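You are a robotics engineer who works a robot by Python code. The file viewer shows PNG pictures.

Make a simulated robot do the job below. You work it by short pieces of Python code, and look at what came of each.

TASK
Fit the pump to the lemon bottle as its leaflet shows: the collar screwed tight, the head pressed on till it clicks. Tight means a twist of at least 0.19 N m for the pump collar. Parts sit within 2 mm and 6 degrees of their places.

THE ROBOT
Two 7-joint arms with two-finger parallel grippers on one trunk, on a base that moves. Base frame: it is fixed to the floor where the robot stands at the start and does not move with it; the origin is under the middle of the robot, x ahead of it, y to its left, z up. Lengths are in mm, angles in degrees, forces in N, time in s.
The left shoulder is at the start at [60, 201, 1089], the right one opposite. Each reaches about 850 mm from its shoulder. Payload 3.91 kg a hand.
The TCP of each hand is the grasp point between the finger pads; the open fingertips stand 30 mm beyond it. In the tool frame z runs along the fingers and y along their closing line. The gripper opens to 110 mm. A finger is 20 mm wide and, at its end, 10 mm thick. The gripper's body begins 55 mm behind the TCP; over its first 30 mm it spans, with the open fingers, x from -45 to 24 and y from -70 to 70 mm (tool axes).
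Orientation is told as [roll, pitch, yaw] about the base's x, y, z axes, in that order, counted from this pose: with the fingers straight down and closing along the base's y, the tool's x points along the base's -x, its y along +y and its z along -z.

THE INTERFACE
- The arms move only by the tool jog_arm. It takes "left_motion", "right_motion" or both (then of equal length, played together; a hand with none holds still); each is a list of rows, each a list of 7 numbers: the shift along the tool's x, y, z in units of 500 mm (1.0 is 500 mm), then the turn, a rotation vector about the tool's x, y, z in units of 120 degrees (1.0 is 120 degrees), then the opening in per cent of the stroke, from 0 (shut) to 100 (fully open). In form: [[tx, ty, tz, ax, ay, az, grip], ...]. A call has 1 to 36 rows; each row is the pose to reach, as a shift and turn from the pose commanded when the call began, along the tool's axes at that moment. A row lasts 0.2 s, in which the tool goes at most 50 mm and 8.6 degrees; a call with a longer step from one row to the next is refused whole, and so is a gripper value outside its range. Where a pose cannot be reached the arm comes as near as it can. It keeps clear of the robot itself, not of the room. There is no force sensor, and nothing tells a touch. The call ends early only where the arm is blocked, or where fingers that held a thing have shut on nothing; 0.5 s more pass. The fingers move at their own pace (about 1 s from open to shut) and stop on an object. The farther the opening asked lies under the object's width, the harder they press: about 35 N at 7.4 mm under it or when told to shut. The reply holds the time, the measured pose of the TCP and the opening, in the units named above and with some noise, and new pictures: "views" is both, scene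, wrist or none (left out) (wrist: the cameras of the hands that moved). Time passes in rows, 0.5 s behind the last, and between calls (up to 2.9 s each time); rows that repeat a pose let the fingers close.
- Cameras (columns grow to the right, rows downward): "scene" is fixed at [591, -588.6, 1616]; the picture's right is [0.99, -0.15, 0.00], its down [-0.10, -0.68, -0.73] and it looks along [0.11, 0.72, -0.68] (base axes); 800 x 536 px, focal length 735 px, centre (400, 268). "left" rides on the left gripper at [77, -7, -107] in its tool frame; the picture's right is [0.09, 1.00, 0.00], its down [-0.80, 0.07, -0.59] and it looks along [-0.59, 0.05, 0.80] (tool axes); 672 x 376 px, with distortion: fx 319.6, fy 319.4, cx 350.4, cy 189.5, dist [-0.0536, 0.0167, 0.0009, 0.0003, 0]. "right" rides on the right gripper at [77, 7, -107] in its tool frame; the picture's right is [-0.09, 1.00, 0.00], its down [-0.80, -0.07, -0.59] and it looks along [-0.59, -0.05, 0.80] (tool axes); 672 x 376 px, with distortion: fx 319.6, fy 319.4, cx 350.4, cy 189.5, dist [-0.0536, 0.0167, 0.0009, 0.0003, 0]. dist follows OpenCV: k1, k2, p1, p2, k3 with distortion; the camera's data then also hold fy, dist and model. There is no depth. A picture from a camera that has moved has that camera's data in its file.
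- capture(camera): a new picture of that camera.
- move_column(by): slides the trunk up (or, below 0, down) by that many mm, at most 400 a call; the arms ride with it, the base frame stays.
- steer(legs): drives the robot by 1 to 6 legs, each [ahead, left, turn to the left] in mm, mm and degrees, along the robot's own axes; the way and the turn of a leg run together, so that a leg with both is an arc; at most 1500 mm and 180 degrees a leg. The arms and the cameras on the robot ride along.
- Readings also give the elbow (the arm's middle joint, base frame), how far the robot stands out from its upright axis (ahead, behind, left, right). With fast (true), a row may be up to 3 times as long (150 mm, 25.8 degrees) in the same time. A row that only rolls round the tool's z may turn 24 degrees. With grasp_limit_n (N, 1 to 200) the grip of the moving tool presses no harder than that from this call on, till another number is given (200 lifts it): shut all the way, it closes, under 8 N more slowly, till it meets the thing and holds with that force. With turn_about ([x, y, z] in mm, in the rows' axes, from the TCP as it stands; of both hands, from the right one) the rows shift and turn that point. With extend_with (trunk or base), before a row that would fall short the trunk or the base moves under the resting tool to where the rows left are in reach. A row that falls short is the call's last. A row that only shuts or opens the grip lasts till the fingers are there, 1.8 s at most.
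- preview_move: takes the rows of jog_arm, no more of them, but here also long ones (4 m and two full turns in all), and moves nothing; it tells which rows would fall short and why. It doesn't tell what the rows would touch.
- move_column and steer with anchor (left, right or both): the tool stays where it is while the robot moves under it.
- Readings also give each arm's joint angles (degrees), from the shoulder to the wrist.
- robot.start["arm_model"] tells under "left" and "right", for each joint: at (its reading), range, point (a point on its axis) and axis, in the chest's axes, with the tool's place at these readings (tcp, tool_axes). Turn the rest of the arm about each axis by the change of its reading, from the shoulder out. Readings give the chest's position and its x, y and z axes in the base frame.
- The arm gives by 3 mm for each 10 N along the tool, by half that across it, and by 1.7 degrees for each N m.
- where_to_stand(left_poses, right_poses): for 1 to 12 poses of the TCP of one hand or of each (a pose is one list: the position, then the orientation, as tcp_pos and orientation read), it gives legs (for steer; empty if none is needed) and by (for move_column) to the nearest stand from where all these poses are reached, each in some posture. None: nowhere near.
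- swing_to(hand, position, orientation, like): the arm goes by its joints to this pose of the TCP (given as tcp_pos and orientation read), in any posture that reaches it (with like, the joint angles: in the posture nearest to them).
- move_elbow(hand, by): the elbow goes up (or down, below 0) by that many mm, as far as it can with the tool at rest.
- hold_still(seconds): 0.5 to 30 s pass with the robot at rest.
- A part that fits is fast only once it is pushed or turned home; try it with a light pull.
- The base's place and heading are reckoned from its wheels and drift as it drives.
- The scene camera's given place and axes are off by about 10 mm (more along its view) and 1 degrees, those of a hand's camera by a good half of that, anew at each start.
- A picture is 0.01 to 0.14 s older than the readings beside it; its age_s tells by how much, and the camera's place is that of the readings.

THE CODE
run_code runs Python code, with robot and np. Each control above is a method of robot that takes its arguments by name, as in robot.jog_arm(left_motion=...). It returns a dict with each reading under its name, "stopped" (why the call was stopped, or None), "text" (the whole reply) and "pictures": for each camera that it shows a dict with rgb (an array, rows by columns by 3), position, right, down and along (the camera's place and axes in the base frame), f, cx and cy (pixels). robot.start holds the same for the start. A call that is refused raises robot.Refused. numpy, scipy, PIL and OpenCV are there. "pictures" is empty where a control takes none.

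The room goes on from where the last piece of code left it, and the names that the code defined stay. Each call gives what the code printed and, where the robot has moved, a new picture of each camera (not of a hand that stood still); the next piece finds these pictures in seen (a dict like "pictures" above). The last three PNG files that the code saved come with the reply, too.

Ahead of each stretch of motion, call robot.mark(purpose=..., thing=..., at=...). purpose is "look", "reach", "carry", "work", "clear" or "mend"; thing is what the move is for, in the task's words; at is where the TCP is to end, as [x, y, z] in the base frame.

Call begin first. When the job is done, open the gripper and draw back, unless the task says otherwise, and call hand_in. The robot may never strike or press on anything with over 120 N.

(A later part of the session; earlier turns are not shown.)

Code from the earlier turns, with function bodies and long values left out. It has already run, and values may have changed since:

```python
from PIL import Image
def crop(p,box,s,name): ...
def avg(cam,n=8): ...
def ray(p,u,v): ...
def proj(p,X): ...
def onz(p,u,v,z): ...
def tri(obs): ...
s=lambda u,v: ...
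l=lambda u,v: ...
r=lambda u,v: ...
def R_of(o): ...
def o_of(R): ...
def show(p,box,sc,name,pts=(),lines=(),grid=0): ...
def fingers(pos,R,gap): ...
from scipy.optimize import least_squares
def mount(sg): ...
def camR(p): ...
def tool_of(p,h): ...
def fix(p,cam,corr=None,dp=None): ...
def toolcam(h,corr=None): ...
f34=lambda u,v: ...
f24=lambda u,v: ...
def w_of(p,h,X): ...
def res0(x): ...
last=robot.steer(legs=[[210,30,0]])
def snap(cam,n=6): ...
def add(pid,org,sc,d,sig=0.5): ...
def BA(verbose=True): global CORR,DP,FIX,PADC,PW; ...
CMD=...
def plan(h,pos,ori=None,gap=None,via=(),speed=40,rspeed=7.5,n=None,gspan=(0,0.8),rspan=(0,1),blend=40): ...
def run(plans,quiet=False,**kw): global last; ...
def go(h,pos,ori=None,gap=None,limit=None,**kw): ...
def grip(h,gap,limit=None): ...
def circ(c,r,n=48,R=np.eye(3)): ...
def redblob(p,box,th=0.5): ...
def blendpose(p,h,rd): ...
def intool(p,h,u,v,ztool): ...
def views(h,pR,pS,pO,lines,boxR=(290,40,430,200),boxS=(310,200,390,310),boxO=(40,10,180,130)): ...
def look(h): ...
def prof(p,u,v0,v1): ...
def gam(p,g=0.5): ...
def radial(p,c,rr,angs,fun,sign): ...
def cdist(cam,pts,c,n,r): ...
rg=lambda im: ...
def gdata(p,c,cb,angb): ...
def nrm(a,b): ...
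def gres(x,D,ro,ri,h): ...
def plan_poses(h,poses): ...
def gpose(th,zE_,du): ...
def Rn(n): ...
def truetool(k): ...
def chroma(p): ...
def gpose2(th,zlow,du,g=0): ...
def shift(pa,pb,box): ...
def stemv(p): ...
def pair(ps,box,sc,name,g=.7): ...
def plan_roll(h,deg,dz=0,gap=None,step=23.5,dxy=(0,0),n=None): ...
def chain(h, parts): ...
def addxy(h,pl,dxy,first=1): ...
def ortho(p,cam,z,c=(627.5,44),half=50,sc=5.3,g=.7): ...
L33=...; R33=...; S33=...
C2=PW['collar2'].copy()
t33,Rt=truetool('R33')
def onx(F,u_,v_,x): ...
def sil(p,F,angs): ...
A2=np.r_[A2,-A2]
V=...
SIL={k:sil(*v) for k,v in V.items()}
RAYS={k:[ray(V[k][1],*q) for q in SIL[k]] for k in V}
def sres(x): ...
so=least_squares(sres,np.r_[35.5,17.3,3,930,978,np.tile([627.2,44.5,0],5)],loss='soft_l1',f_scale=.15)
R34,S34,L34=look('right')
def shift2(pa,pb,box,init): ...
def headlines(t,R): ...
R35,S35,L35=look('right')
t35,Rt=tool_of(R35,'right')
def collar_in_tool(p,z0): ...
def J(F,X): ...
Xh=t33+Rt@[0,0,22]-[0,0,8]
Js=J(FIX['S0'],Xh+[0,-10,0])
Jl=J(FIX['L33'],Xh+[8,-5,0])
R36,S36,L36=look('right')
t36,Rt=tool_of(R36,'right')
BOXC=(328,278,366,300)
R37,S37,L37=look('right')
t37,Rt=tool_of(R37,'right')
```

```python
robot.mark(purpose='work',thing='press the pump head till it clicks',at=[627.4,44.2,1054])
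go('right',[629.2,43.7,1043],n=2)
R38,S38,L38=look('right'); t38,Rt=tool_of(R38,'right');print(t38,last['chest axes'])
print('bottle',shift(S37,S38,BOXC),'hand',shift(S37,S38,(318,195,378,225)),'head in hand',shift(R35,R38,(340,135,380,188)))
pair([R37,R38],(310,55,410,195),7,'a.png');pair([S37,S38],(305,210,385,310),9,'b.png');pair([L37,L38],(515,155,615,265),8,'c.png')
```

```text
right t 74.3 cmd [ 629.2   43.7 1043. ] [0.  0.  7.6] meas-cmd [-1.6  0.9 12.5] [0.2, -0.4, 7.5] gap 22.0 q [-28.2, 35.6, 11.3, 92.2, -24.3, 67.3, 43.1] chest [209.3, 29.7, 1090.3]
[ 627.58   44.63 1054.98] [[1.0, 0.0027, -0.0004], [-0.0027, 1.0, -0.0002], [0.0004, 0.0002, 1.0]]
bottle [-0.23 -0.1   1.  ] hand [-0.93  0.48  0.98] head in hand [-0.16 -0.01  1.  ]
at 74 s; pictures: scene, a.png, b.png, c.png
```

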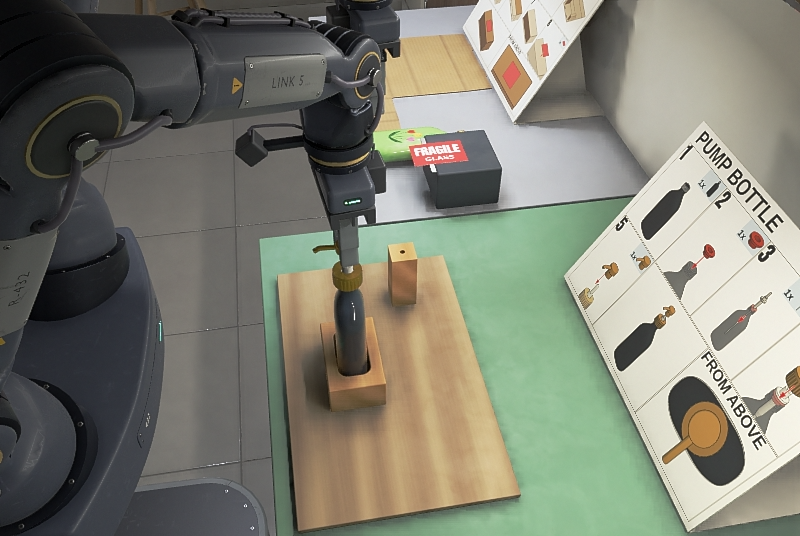

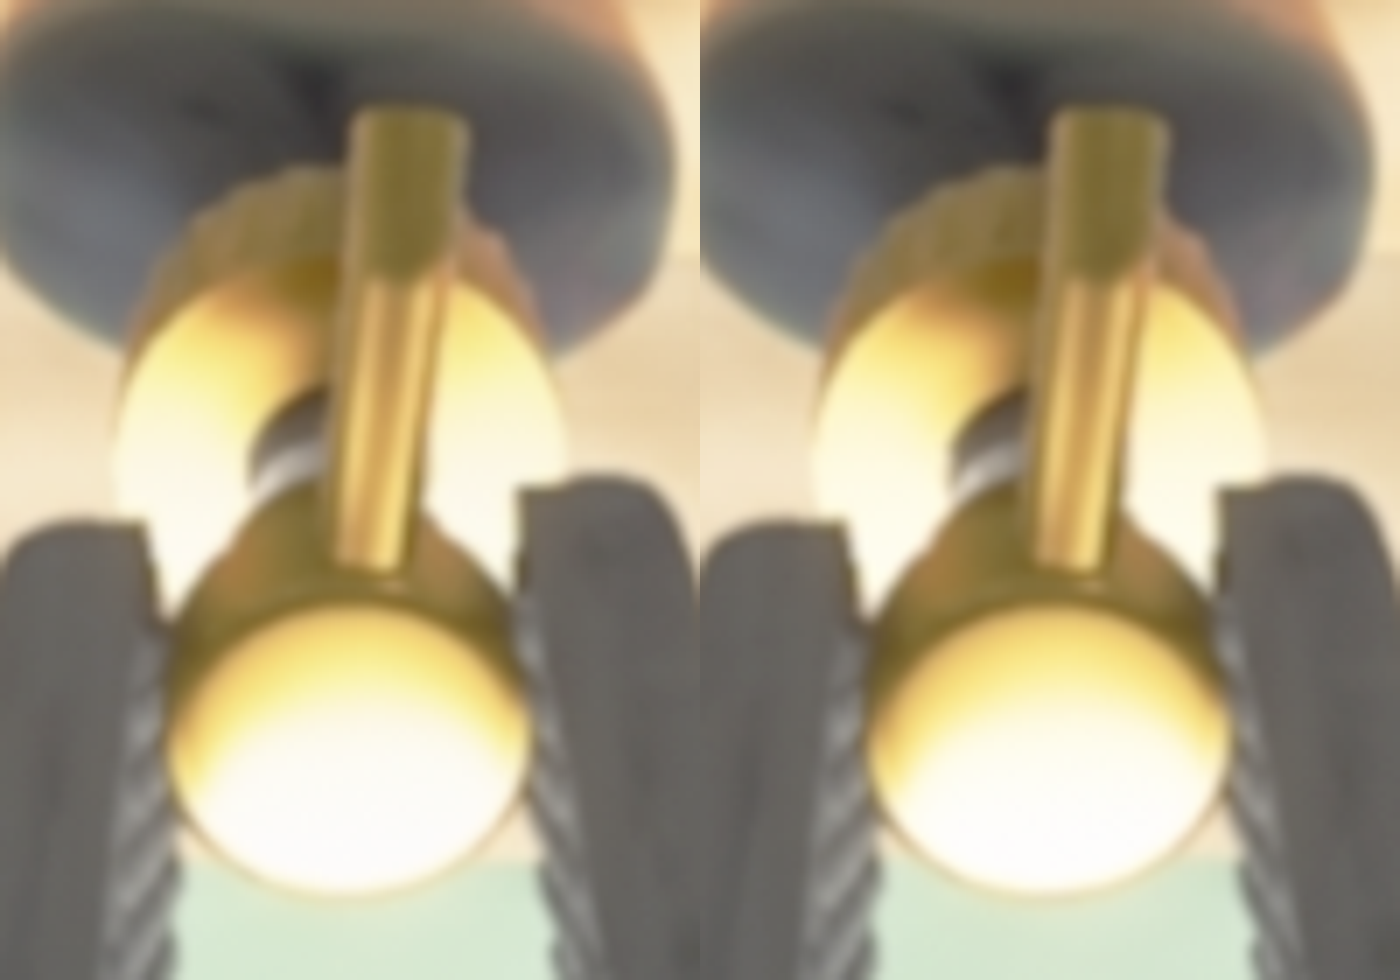

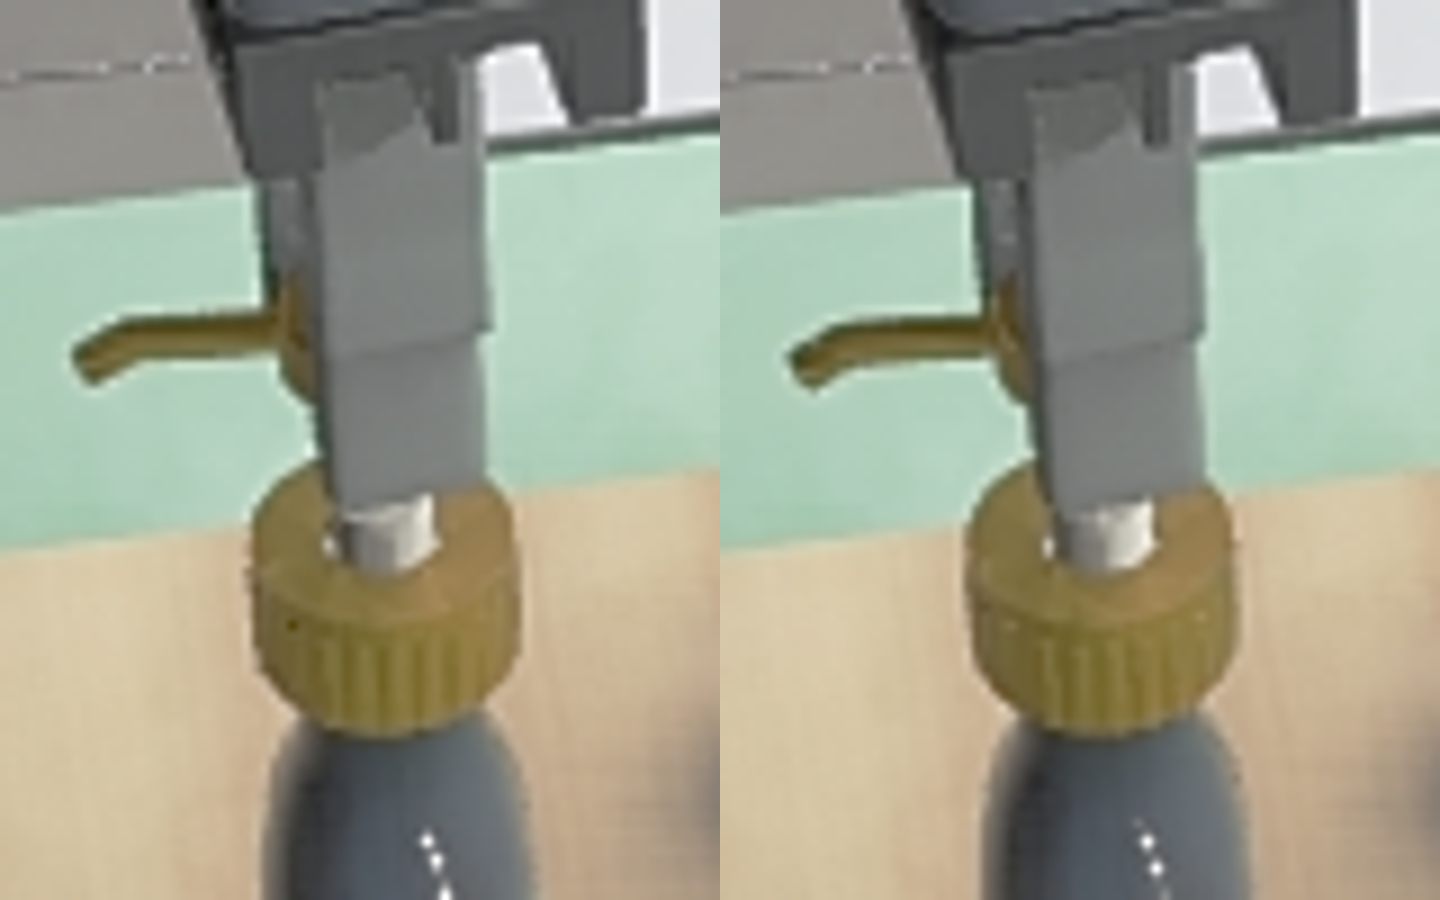

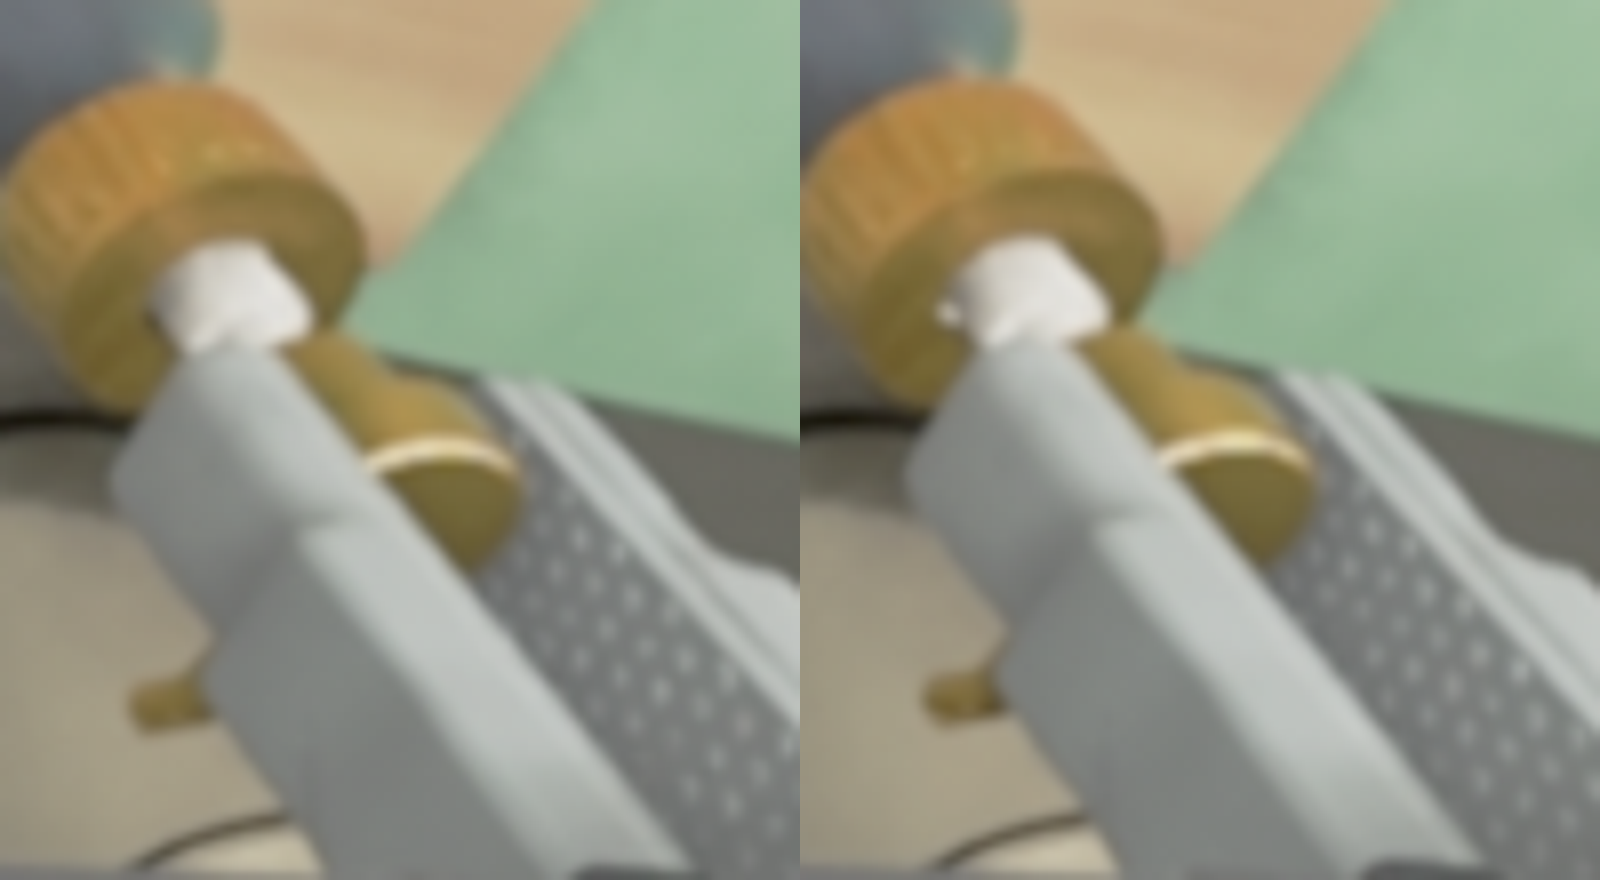

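```python
robot.mark(purpose='work',thing='light pull on the pump head',at=[627.4,44.2,1059])
go('right',[629.2,43.7,1059.3],n=3)
R39,S39,L39=look('right'); t39,Rt=tool_of(R39,'right');print(t39,last['chest axes'])
print('bottle',shift2(S38,S39,BOXC,(0,-2)),'hand',shift2(S38,S39,(318,195,378,225),(0,-2)),'collar in hand',shift(R38,R39,(326,80,356,128)))
pair([R38,R39],(310,55,410,195),7,'a.png');pair([S38,S39],(305,210,385,310),9,'b.png');pair([L38,L39],(515,155,615,265),8,'c.png')
```

```text
right t 75.2 cmd [ 629.2   43.7 1059.3] [0.  0.  7.6] meas-cmd [-0.5  1.2  0.6] [0.0, 0.2, 7.6] gap 22.0 q [-28.3, 35.1, 11.3, 91.9, -23.9, 68.4, 42.8] chest [212.0, 28.8, 1087.8]
[ 628.5    44.67 1059.4 ] [[1.0, 0.0029, -0.0019], [-0.0029, 1.0, -0.0006], [0.0019, 0.0006, 1.0]]
bottle [ 0.15 -1.67  1.  ] hand [ 0.97 -3.02  0.97] collar in hand [ 0.09 -0.05  1.  ]
at 75 s; pictures: scene, right, a.png, b.png, c.png
```

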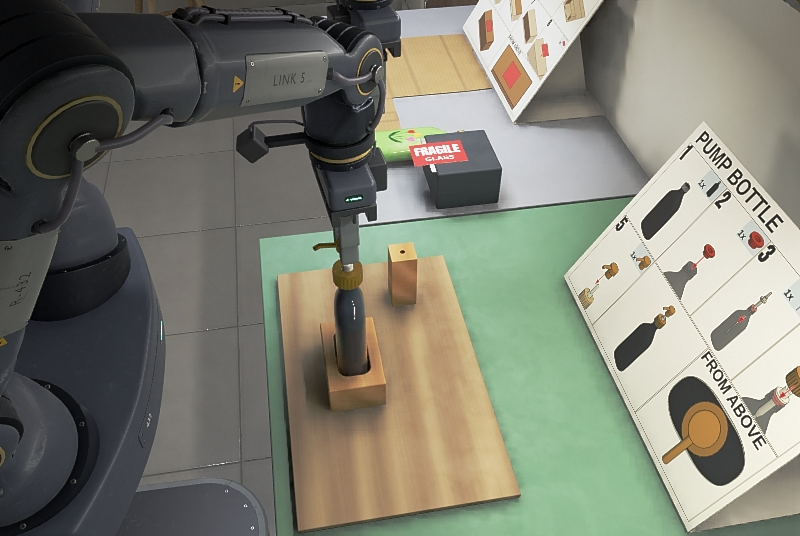

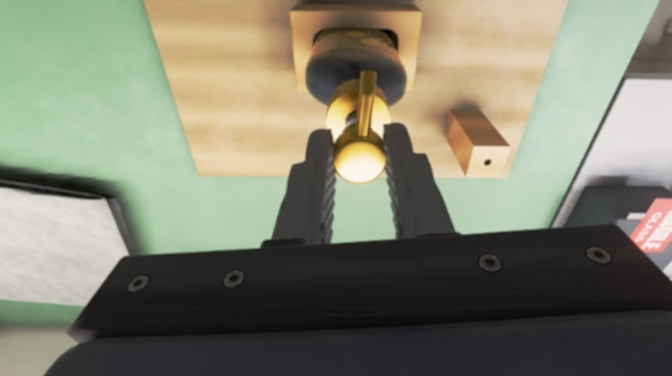

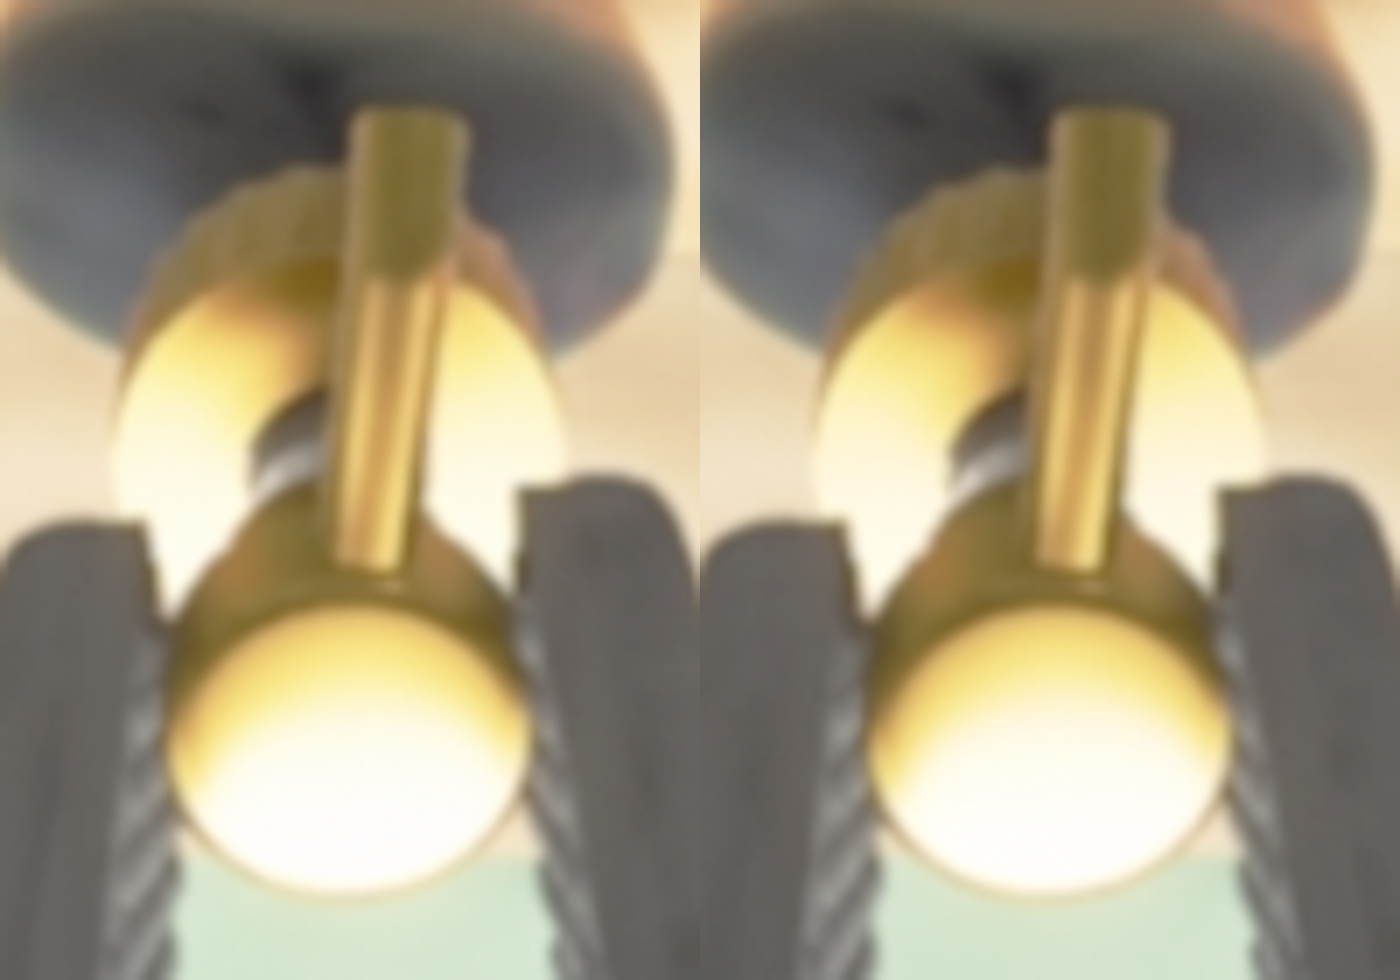

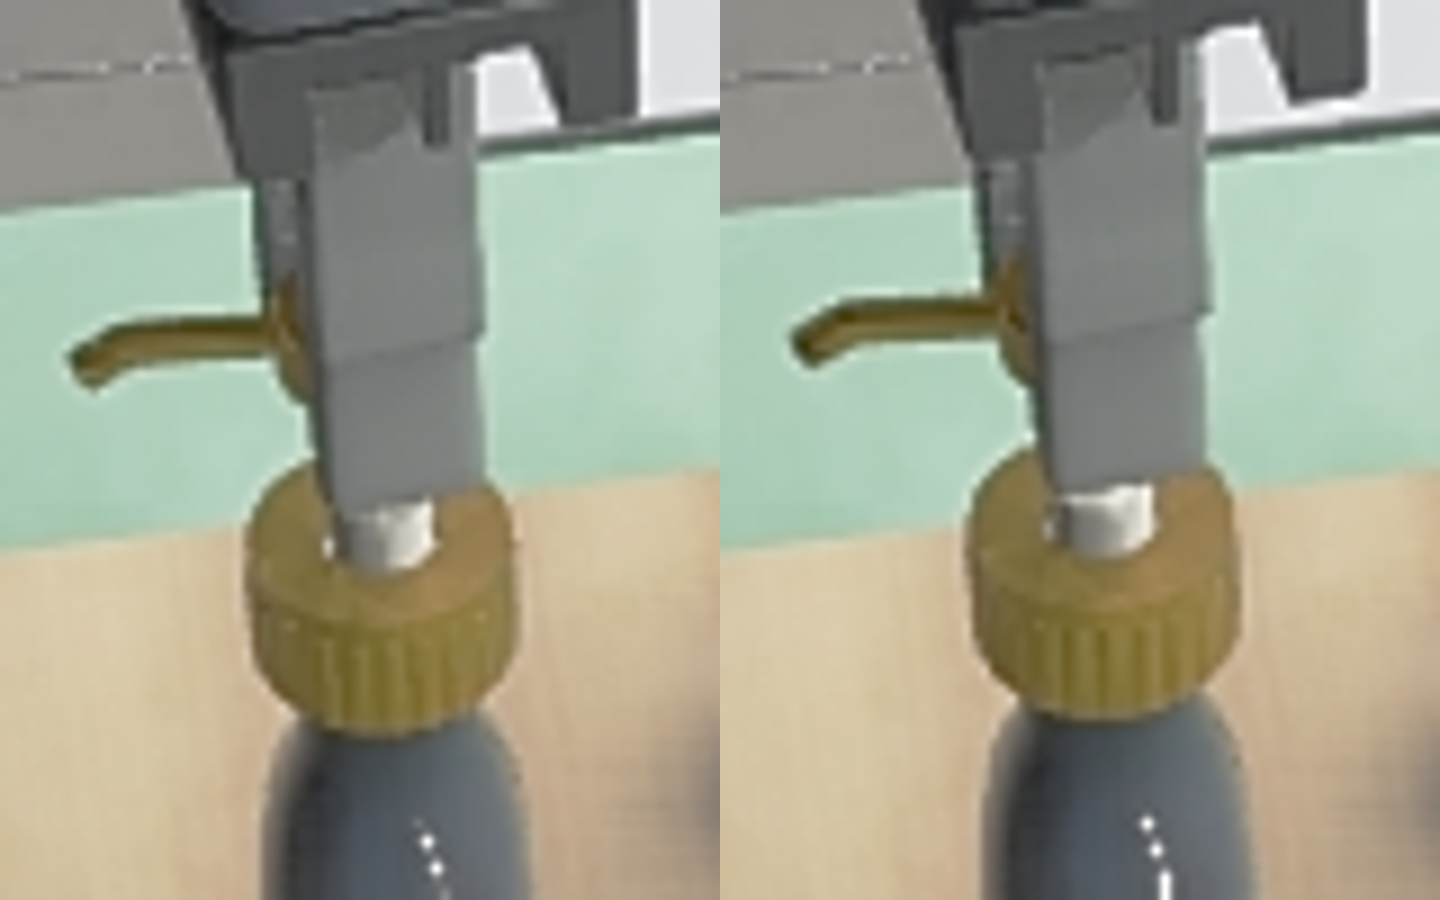

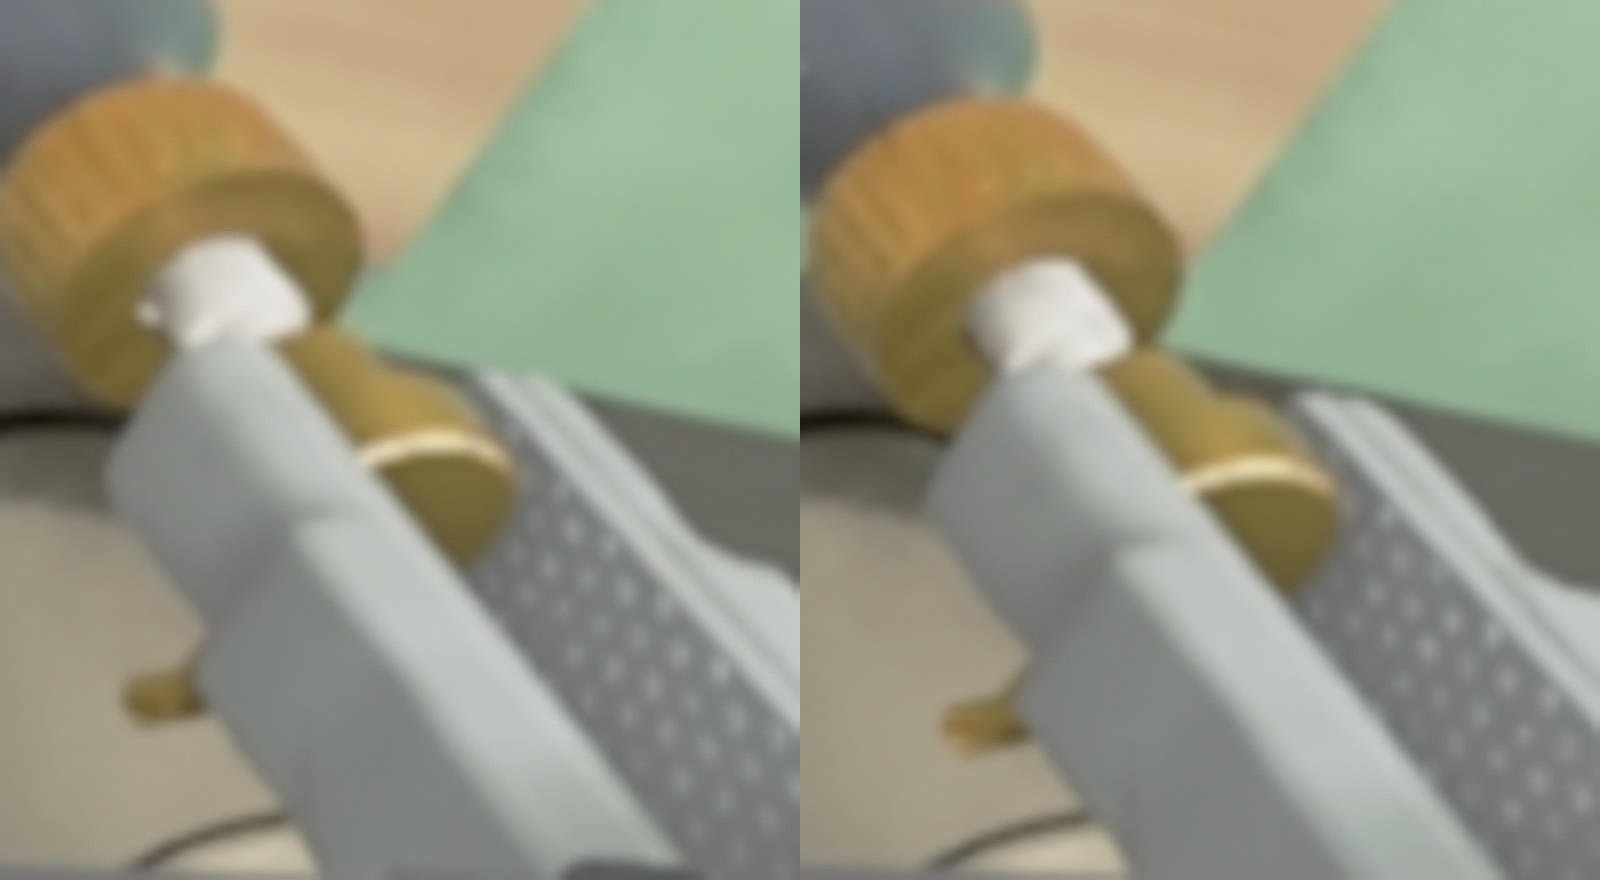

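```python
Lf=Image.open('leaf.png');im=Image.new('RGB',(1500,1100));im.paste(Lf.crop((605,615,725,770)).resize((840,1085),Image.BICUBIC),(0,0));im.paste(Lf.crop((590,615,750,1055)).resize((400,1100),Image.BICUBIC),(900,0));im.save('a.png')
```

```text
at 75 s; pictures: a.png
```

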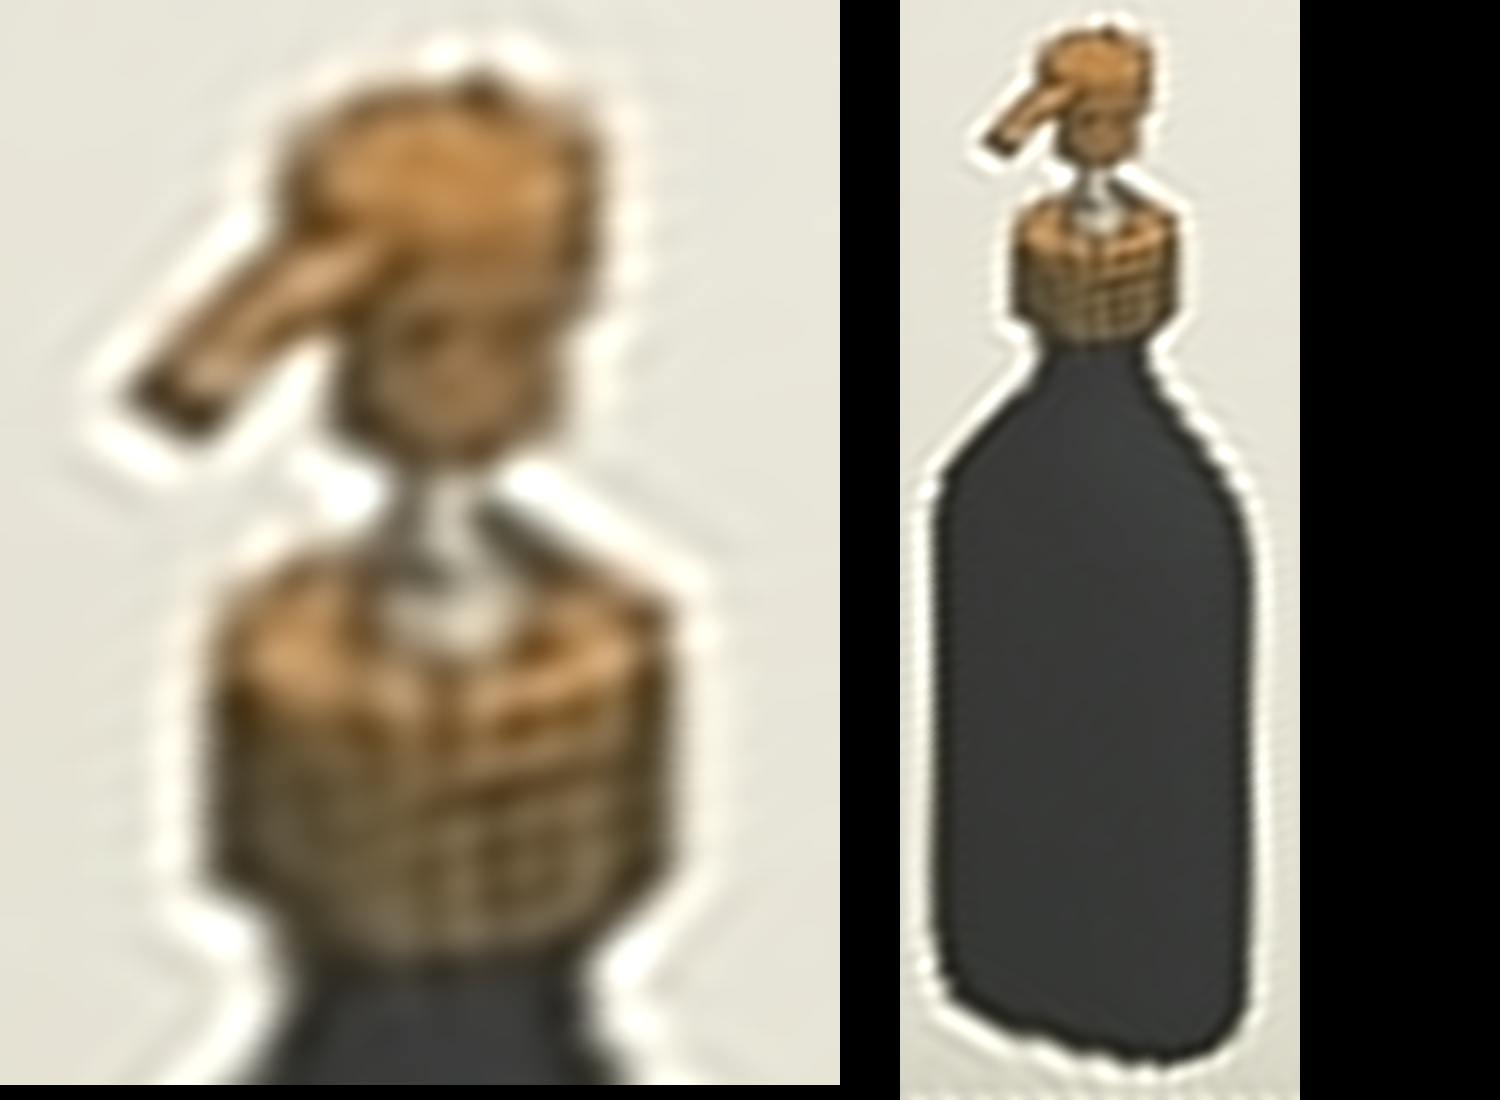

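```python
robot.mark(purpose='clear',thing='pump head',at=[550,-150,1150])
Rc=CMD['right'][1]; p=np.array([628.7,43.6,1054.6])
run({'right':plan_poses('right',[(p+[0.2,0,1.8],Rc,0),(p,Rc,0),(p,Rc,50)])})
R40,S40,L40=look('right')
go('right',[550,-150,1150],gap=70,via=[[628.7,43.6,1135]],blend=50,speed=45)
R41,S41,L41=look('right')
V['R33']=(R40,fix(R40,'right'),A2); SIL['R33']=sil(*V['R33']); RAYS['R33']=[ray(V['R33'][1],*q) for q in SIL['R33']]
so=least_squares(sres,so.x,loss='soft_l1',f_scale=.15); print('bottle',so.x[-3:])
ortho(R40,'right',1032,sc=8).save('a.png');show(S41,(290,215,410,420),5,'b.png');show(L41,(420,70,620,270),5,'c.png')
```

```text
right t 76.2 cmd [ 628.7   43.6 1054.6] [0.  0.  7.6] meas-cmd [-1.1  0.1  0.9] [0.0, 0.2, 7.6] gap 50.2 q [-28.3, 35.2, 11.2, 92.5, -24.0, 67.7, 43.0] chest [212.0, 28.8, 1088.0]
right t 78.3 cmd [ 550. -150. 1150.] [0.  0.  7.6] meas-cmd [-3.2 -0.6  0.2] [0.4, -0.1, 7.5] gap 69.0 q [-15.2, 0.1, 6.6, 107.5, -18.7, 80.4, 18.7] chest [211.3, 28.9, 1089.6]
bottle [626.28  43.48  -2.37]
at 78 s; pictures: scene, right, a.png, b.png, c.png
```

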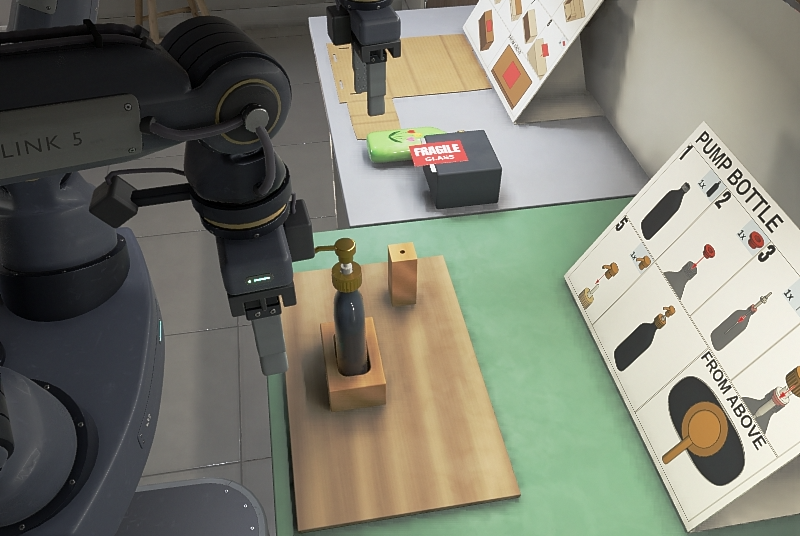

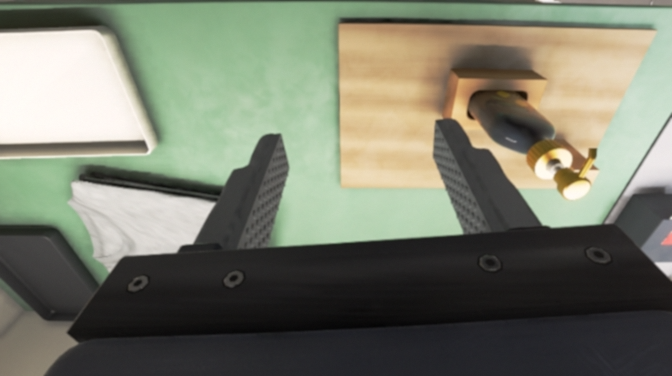

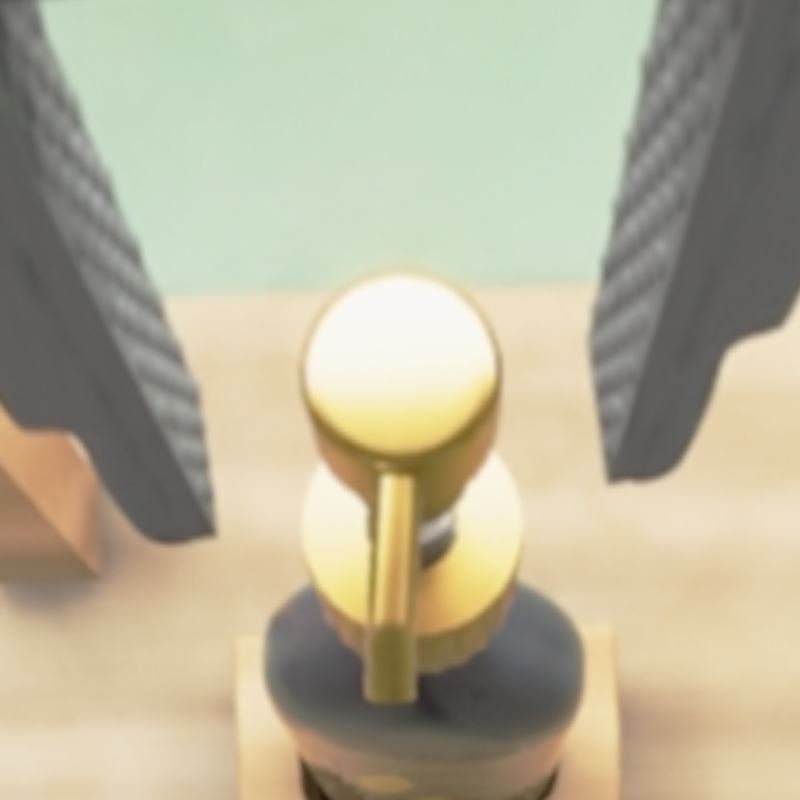

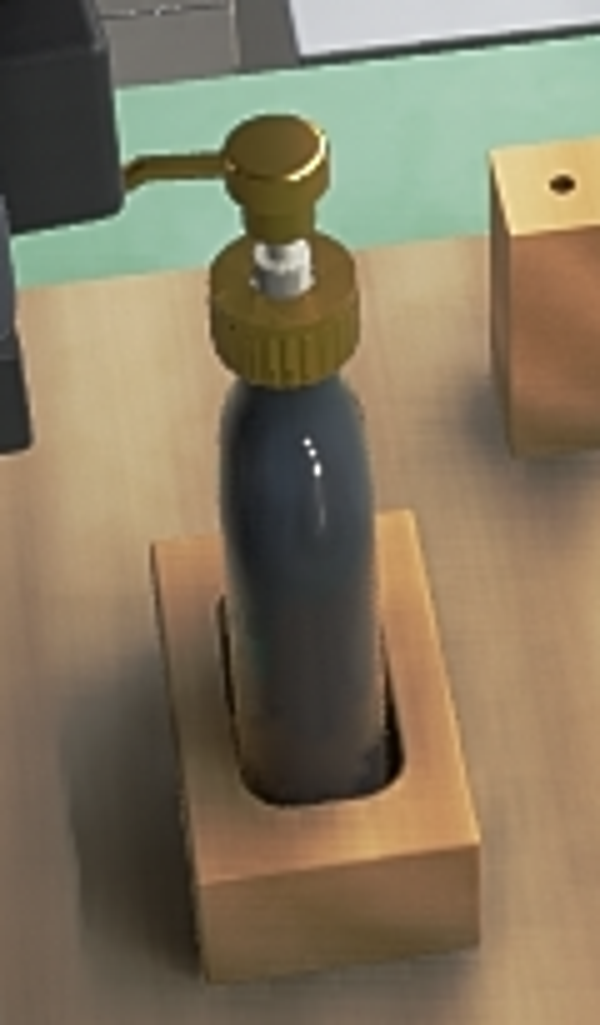

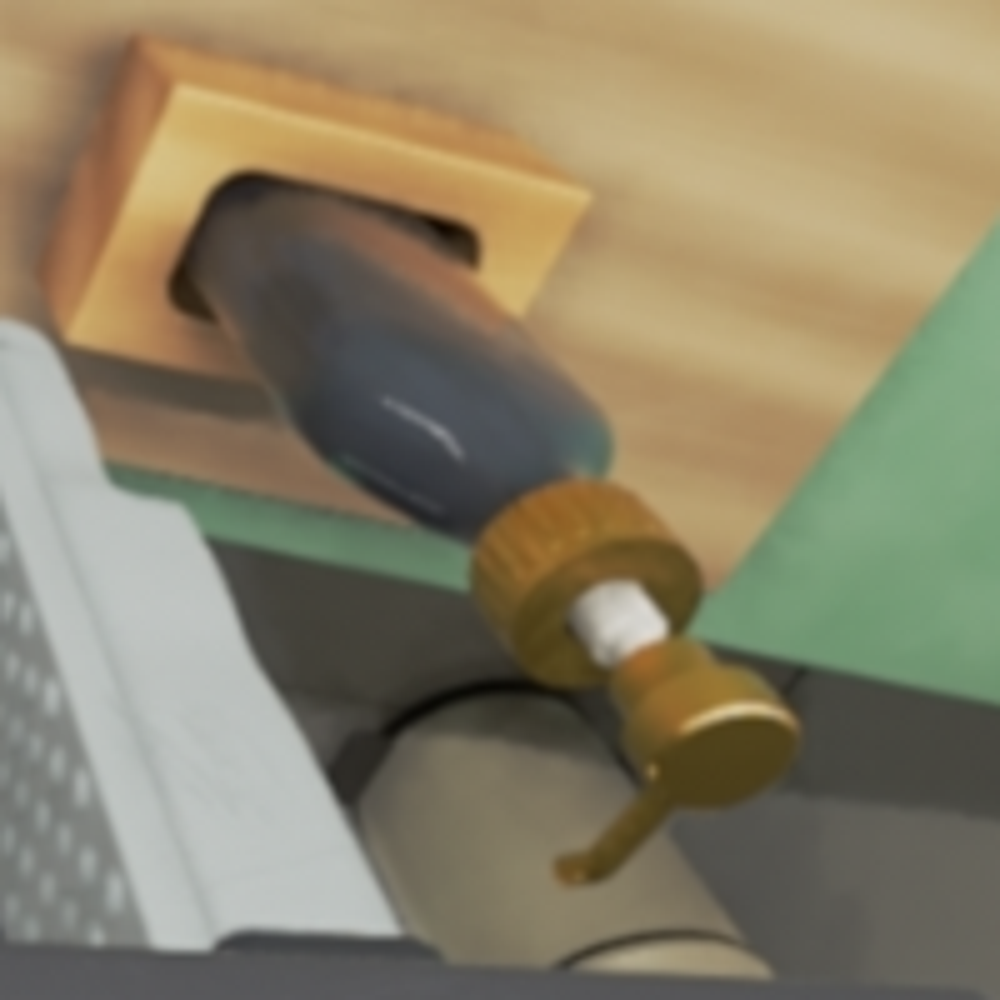

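Request:
hand_in()

```text
Handed in.
```

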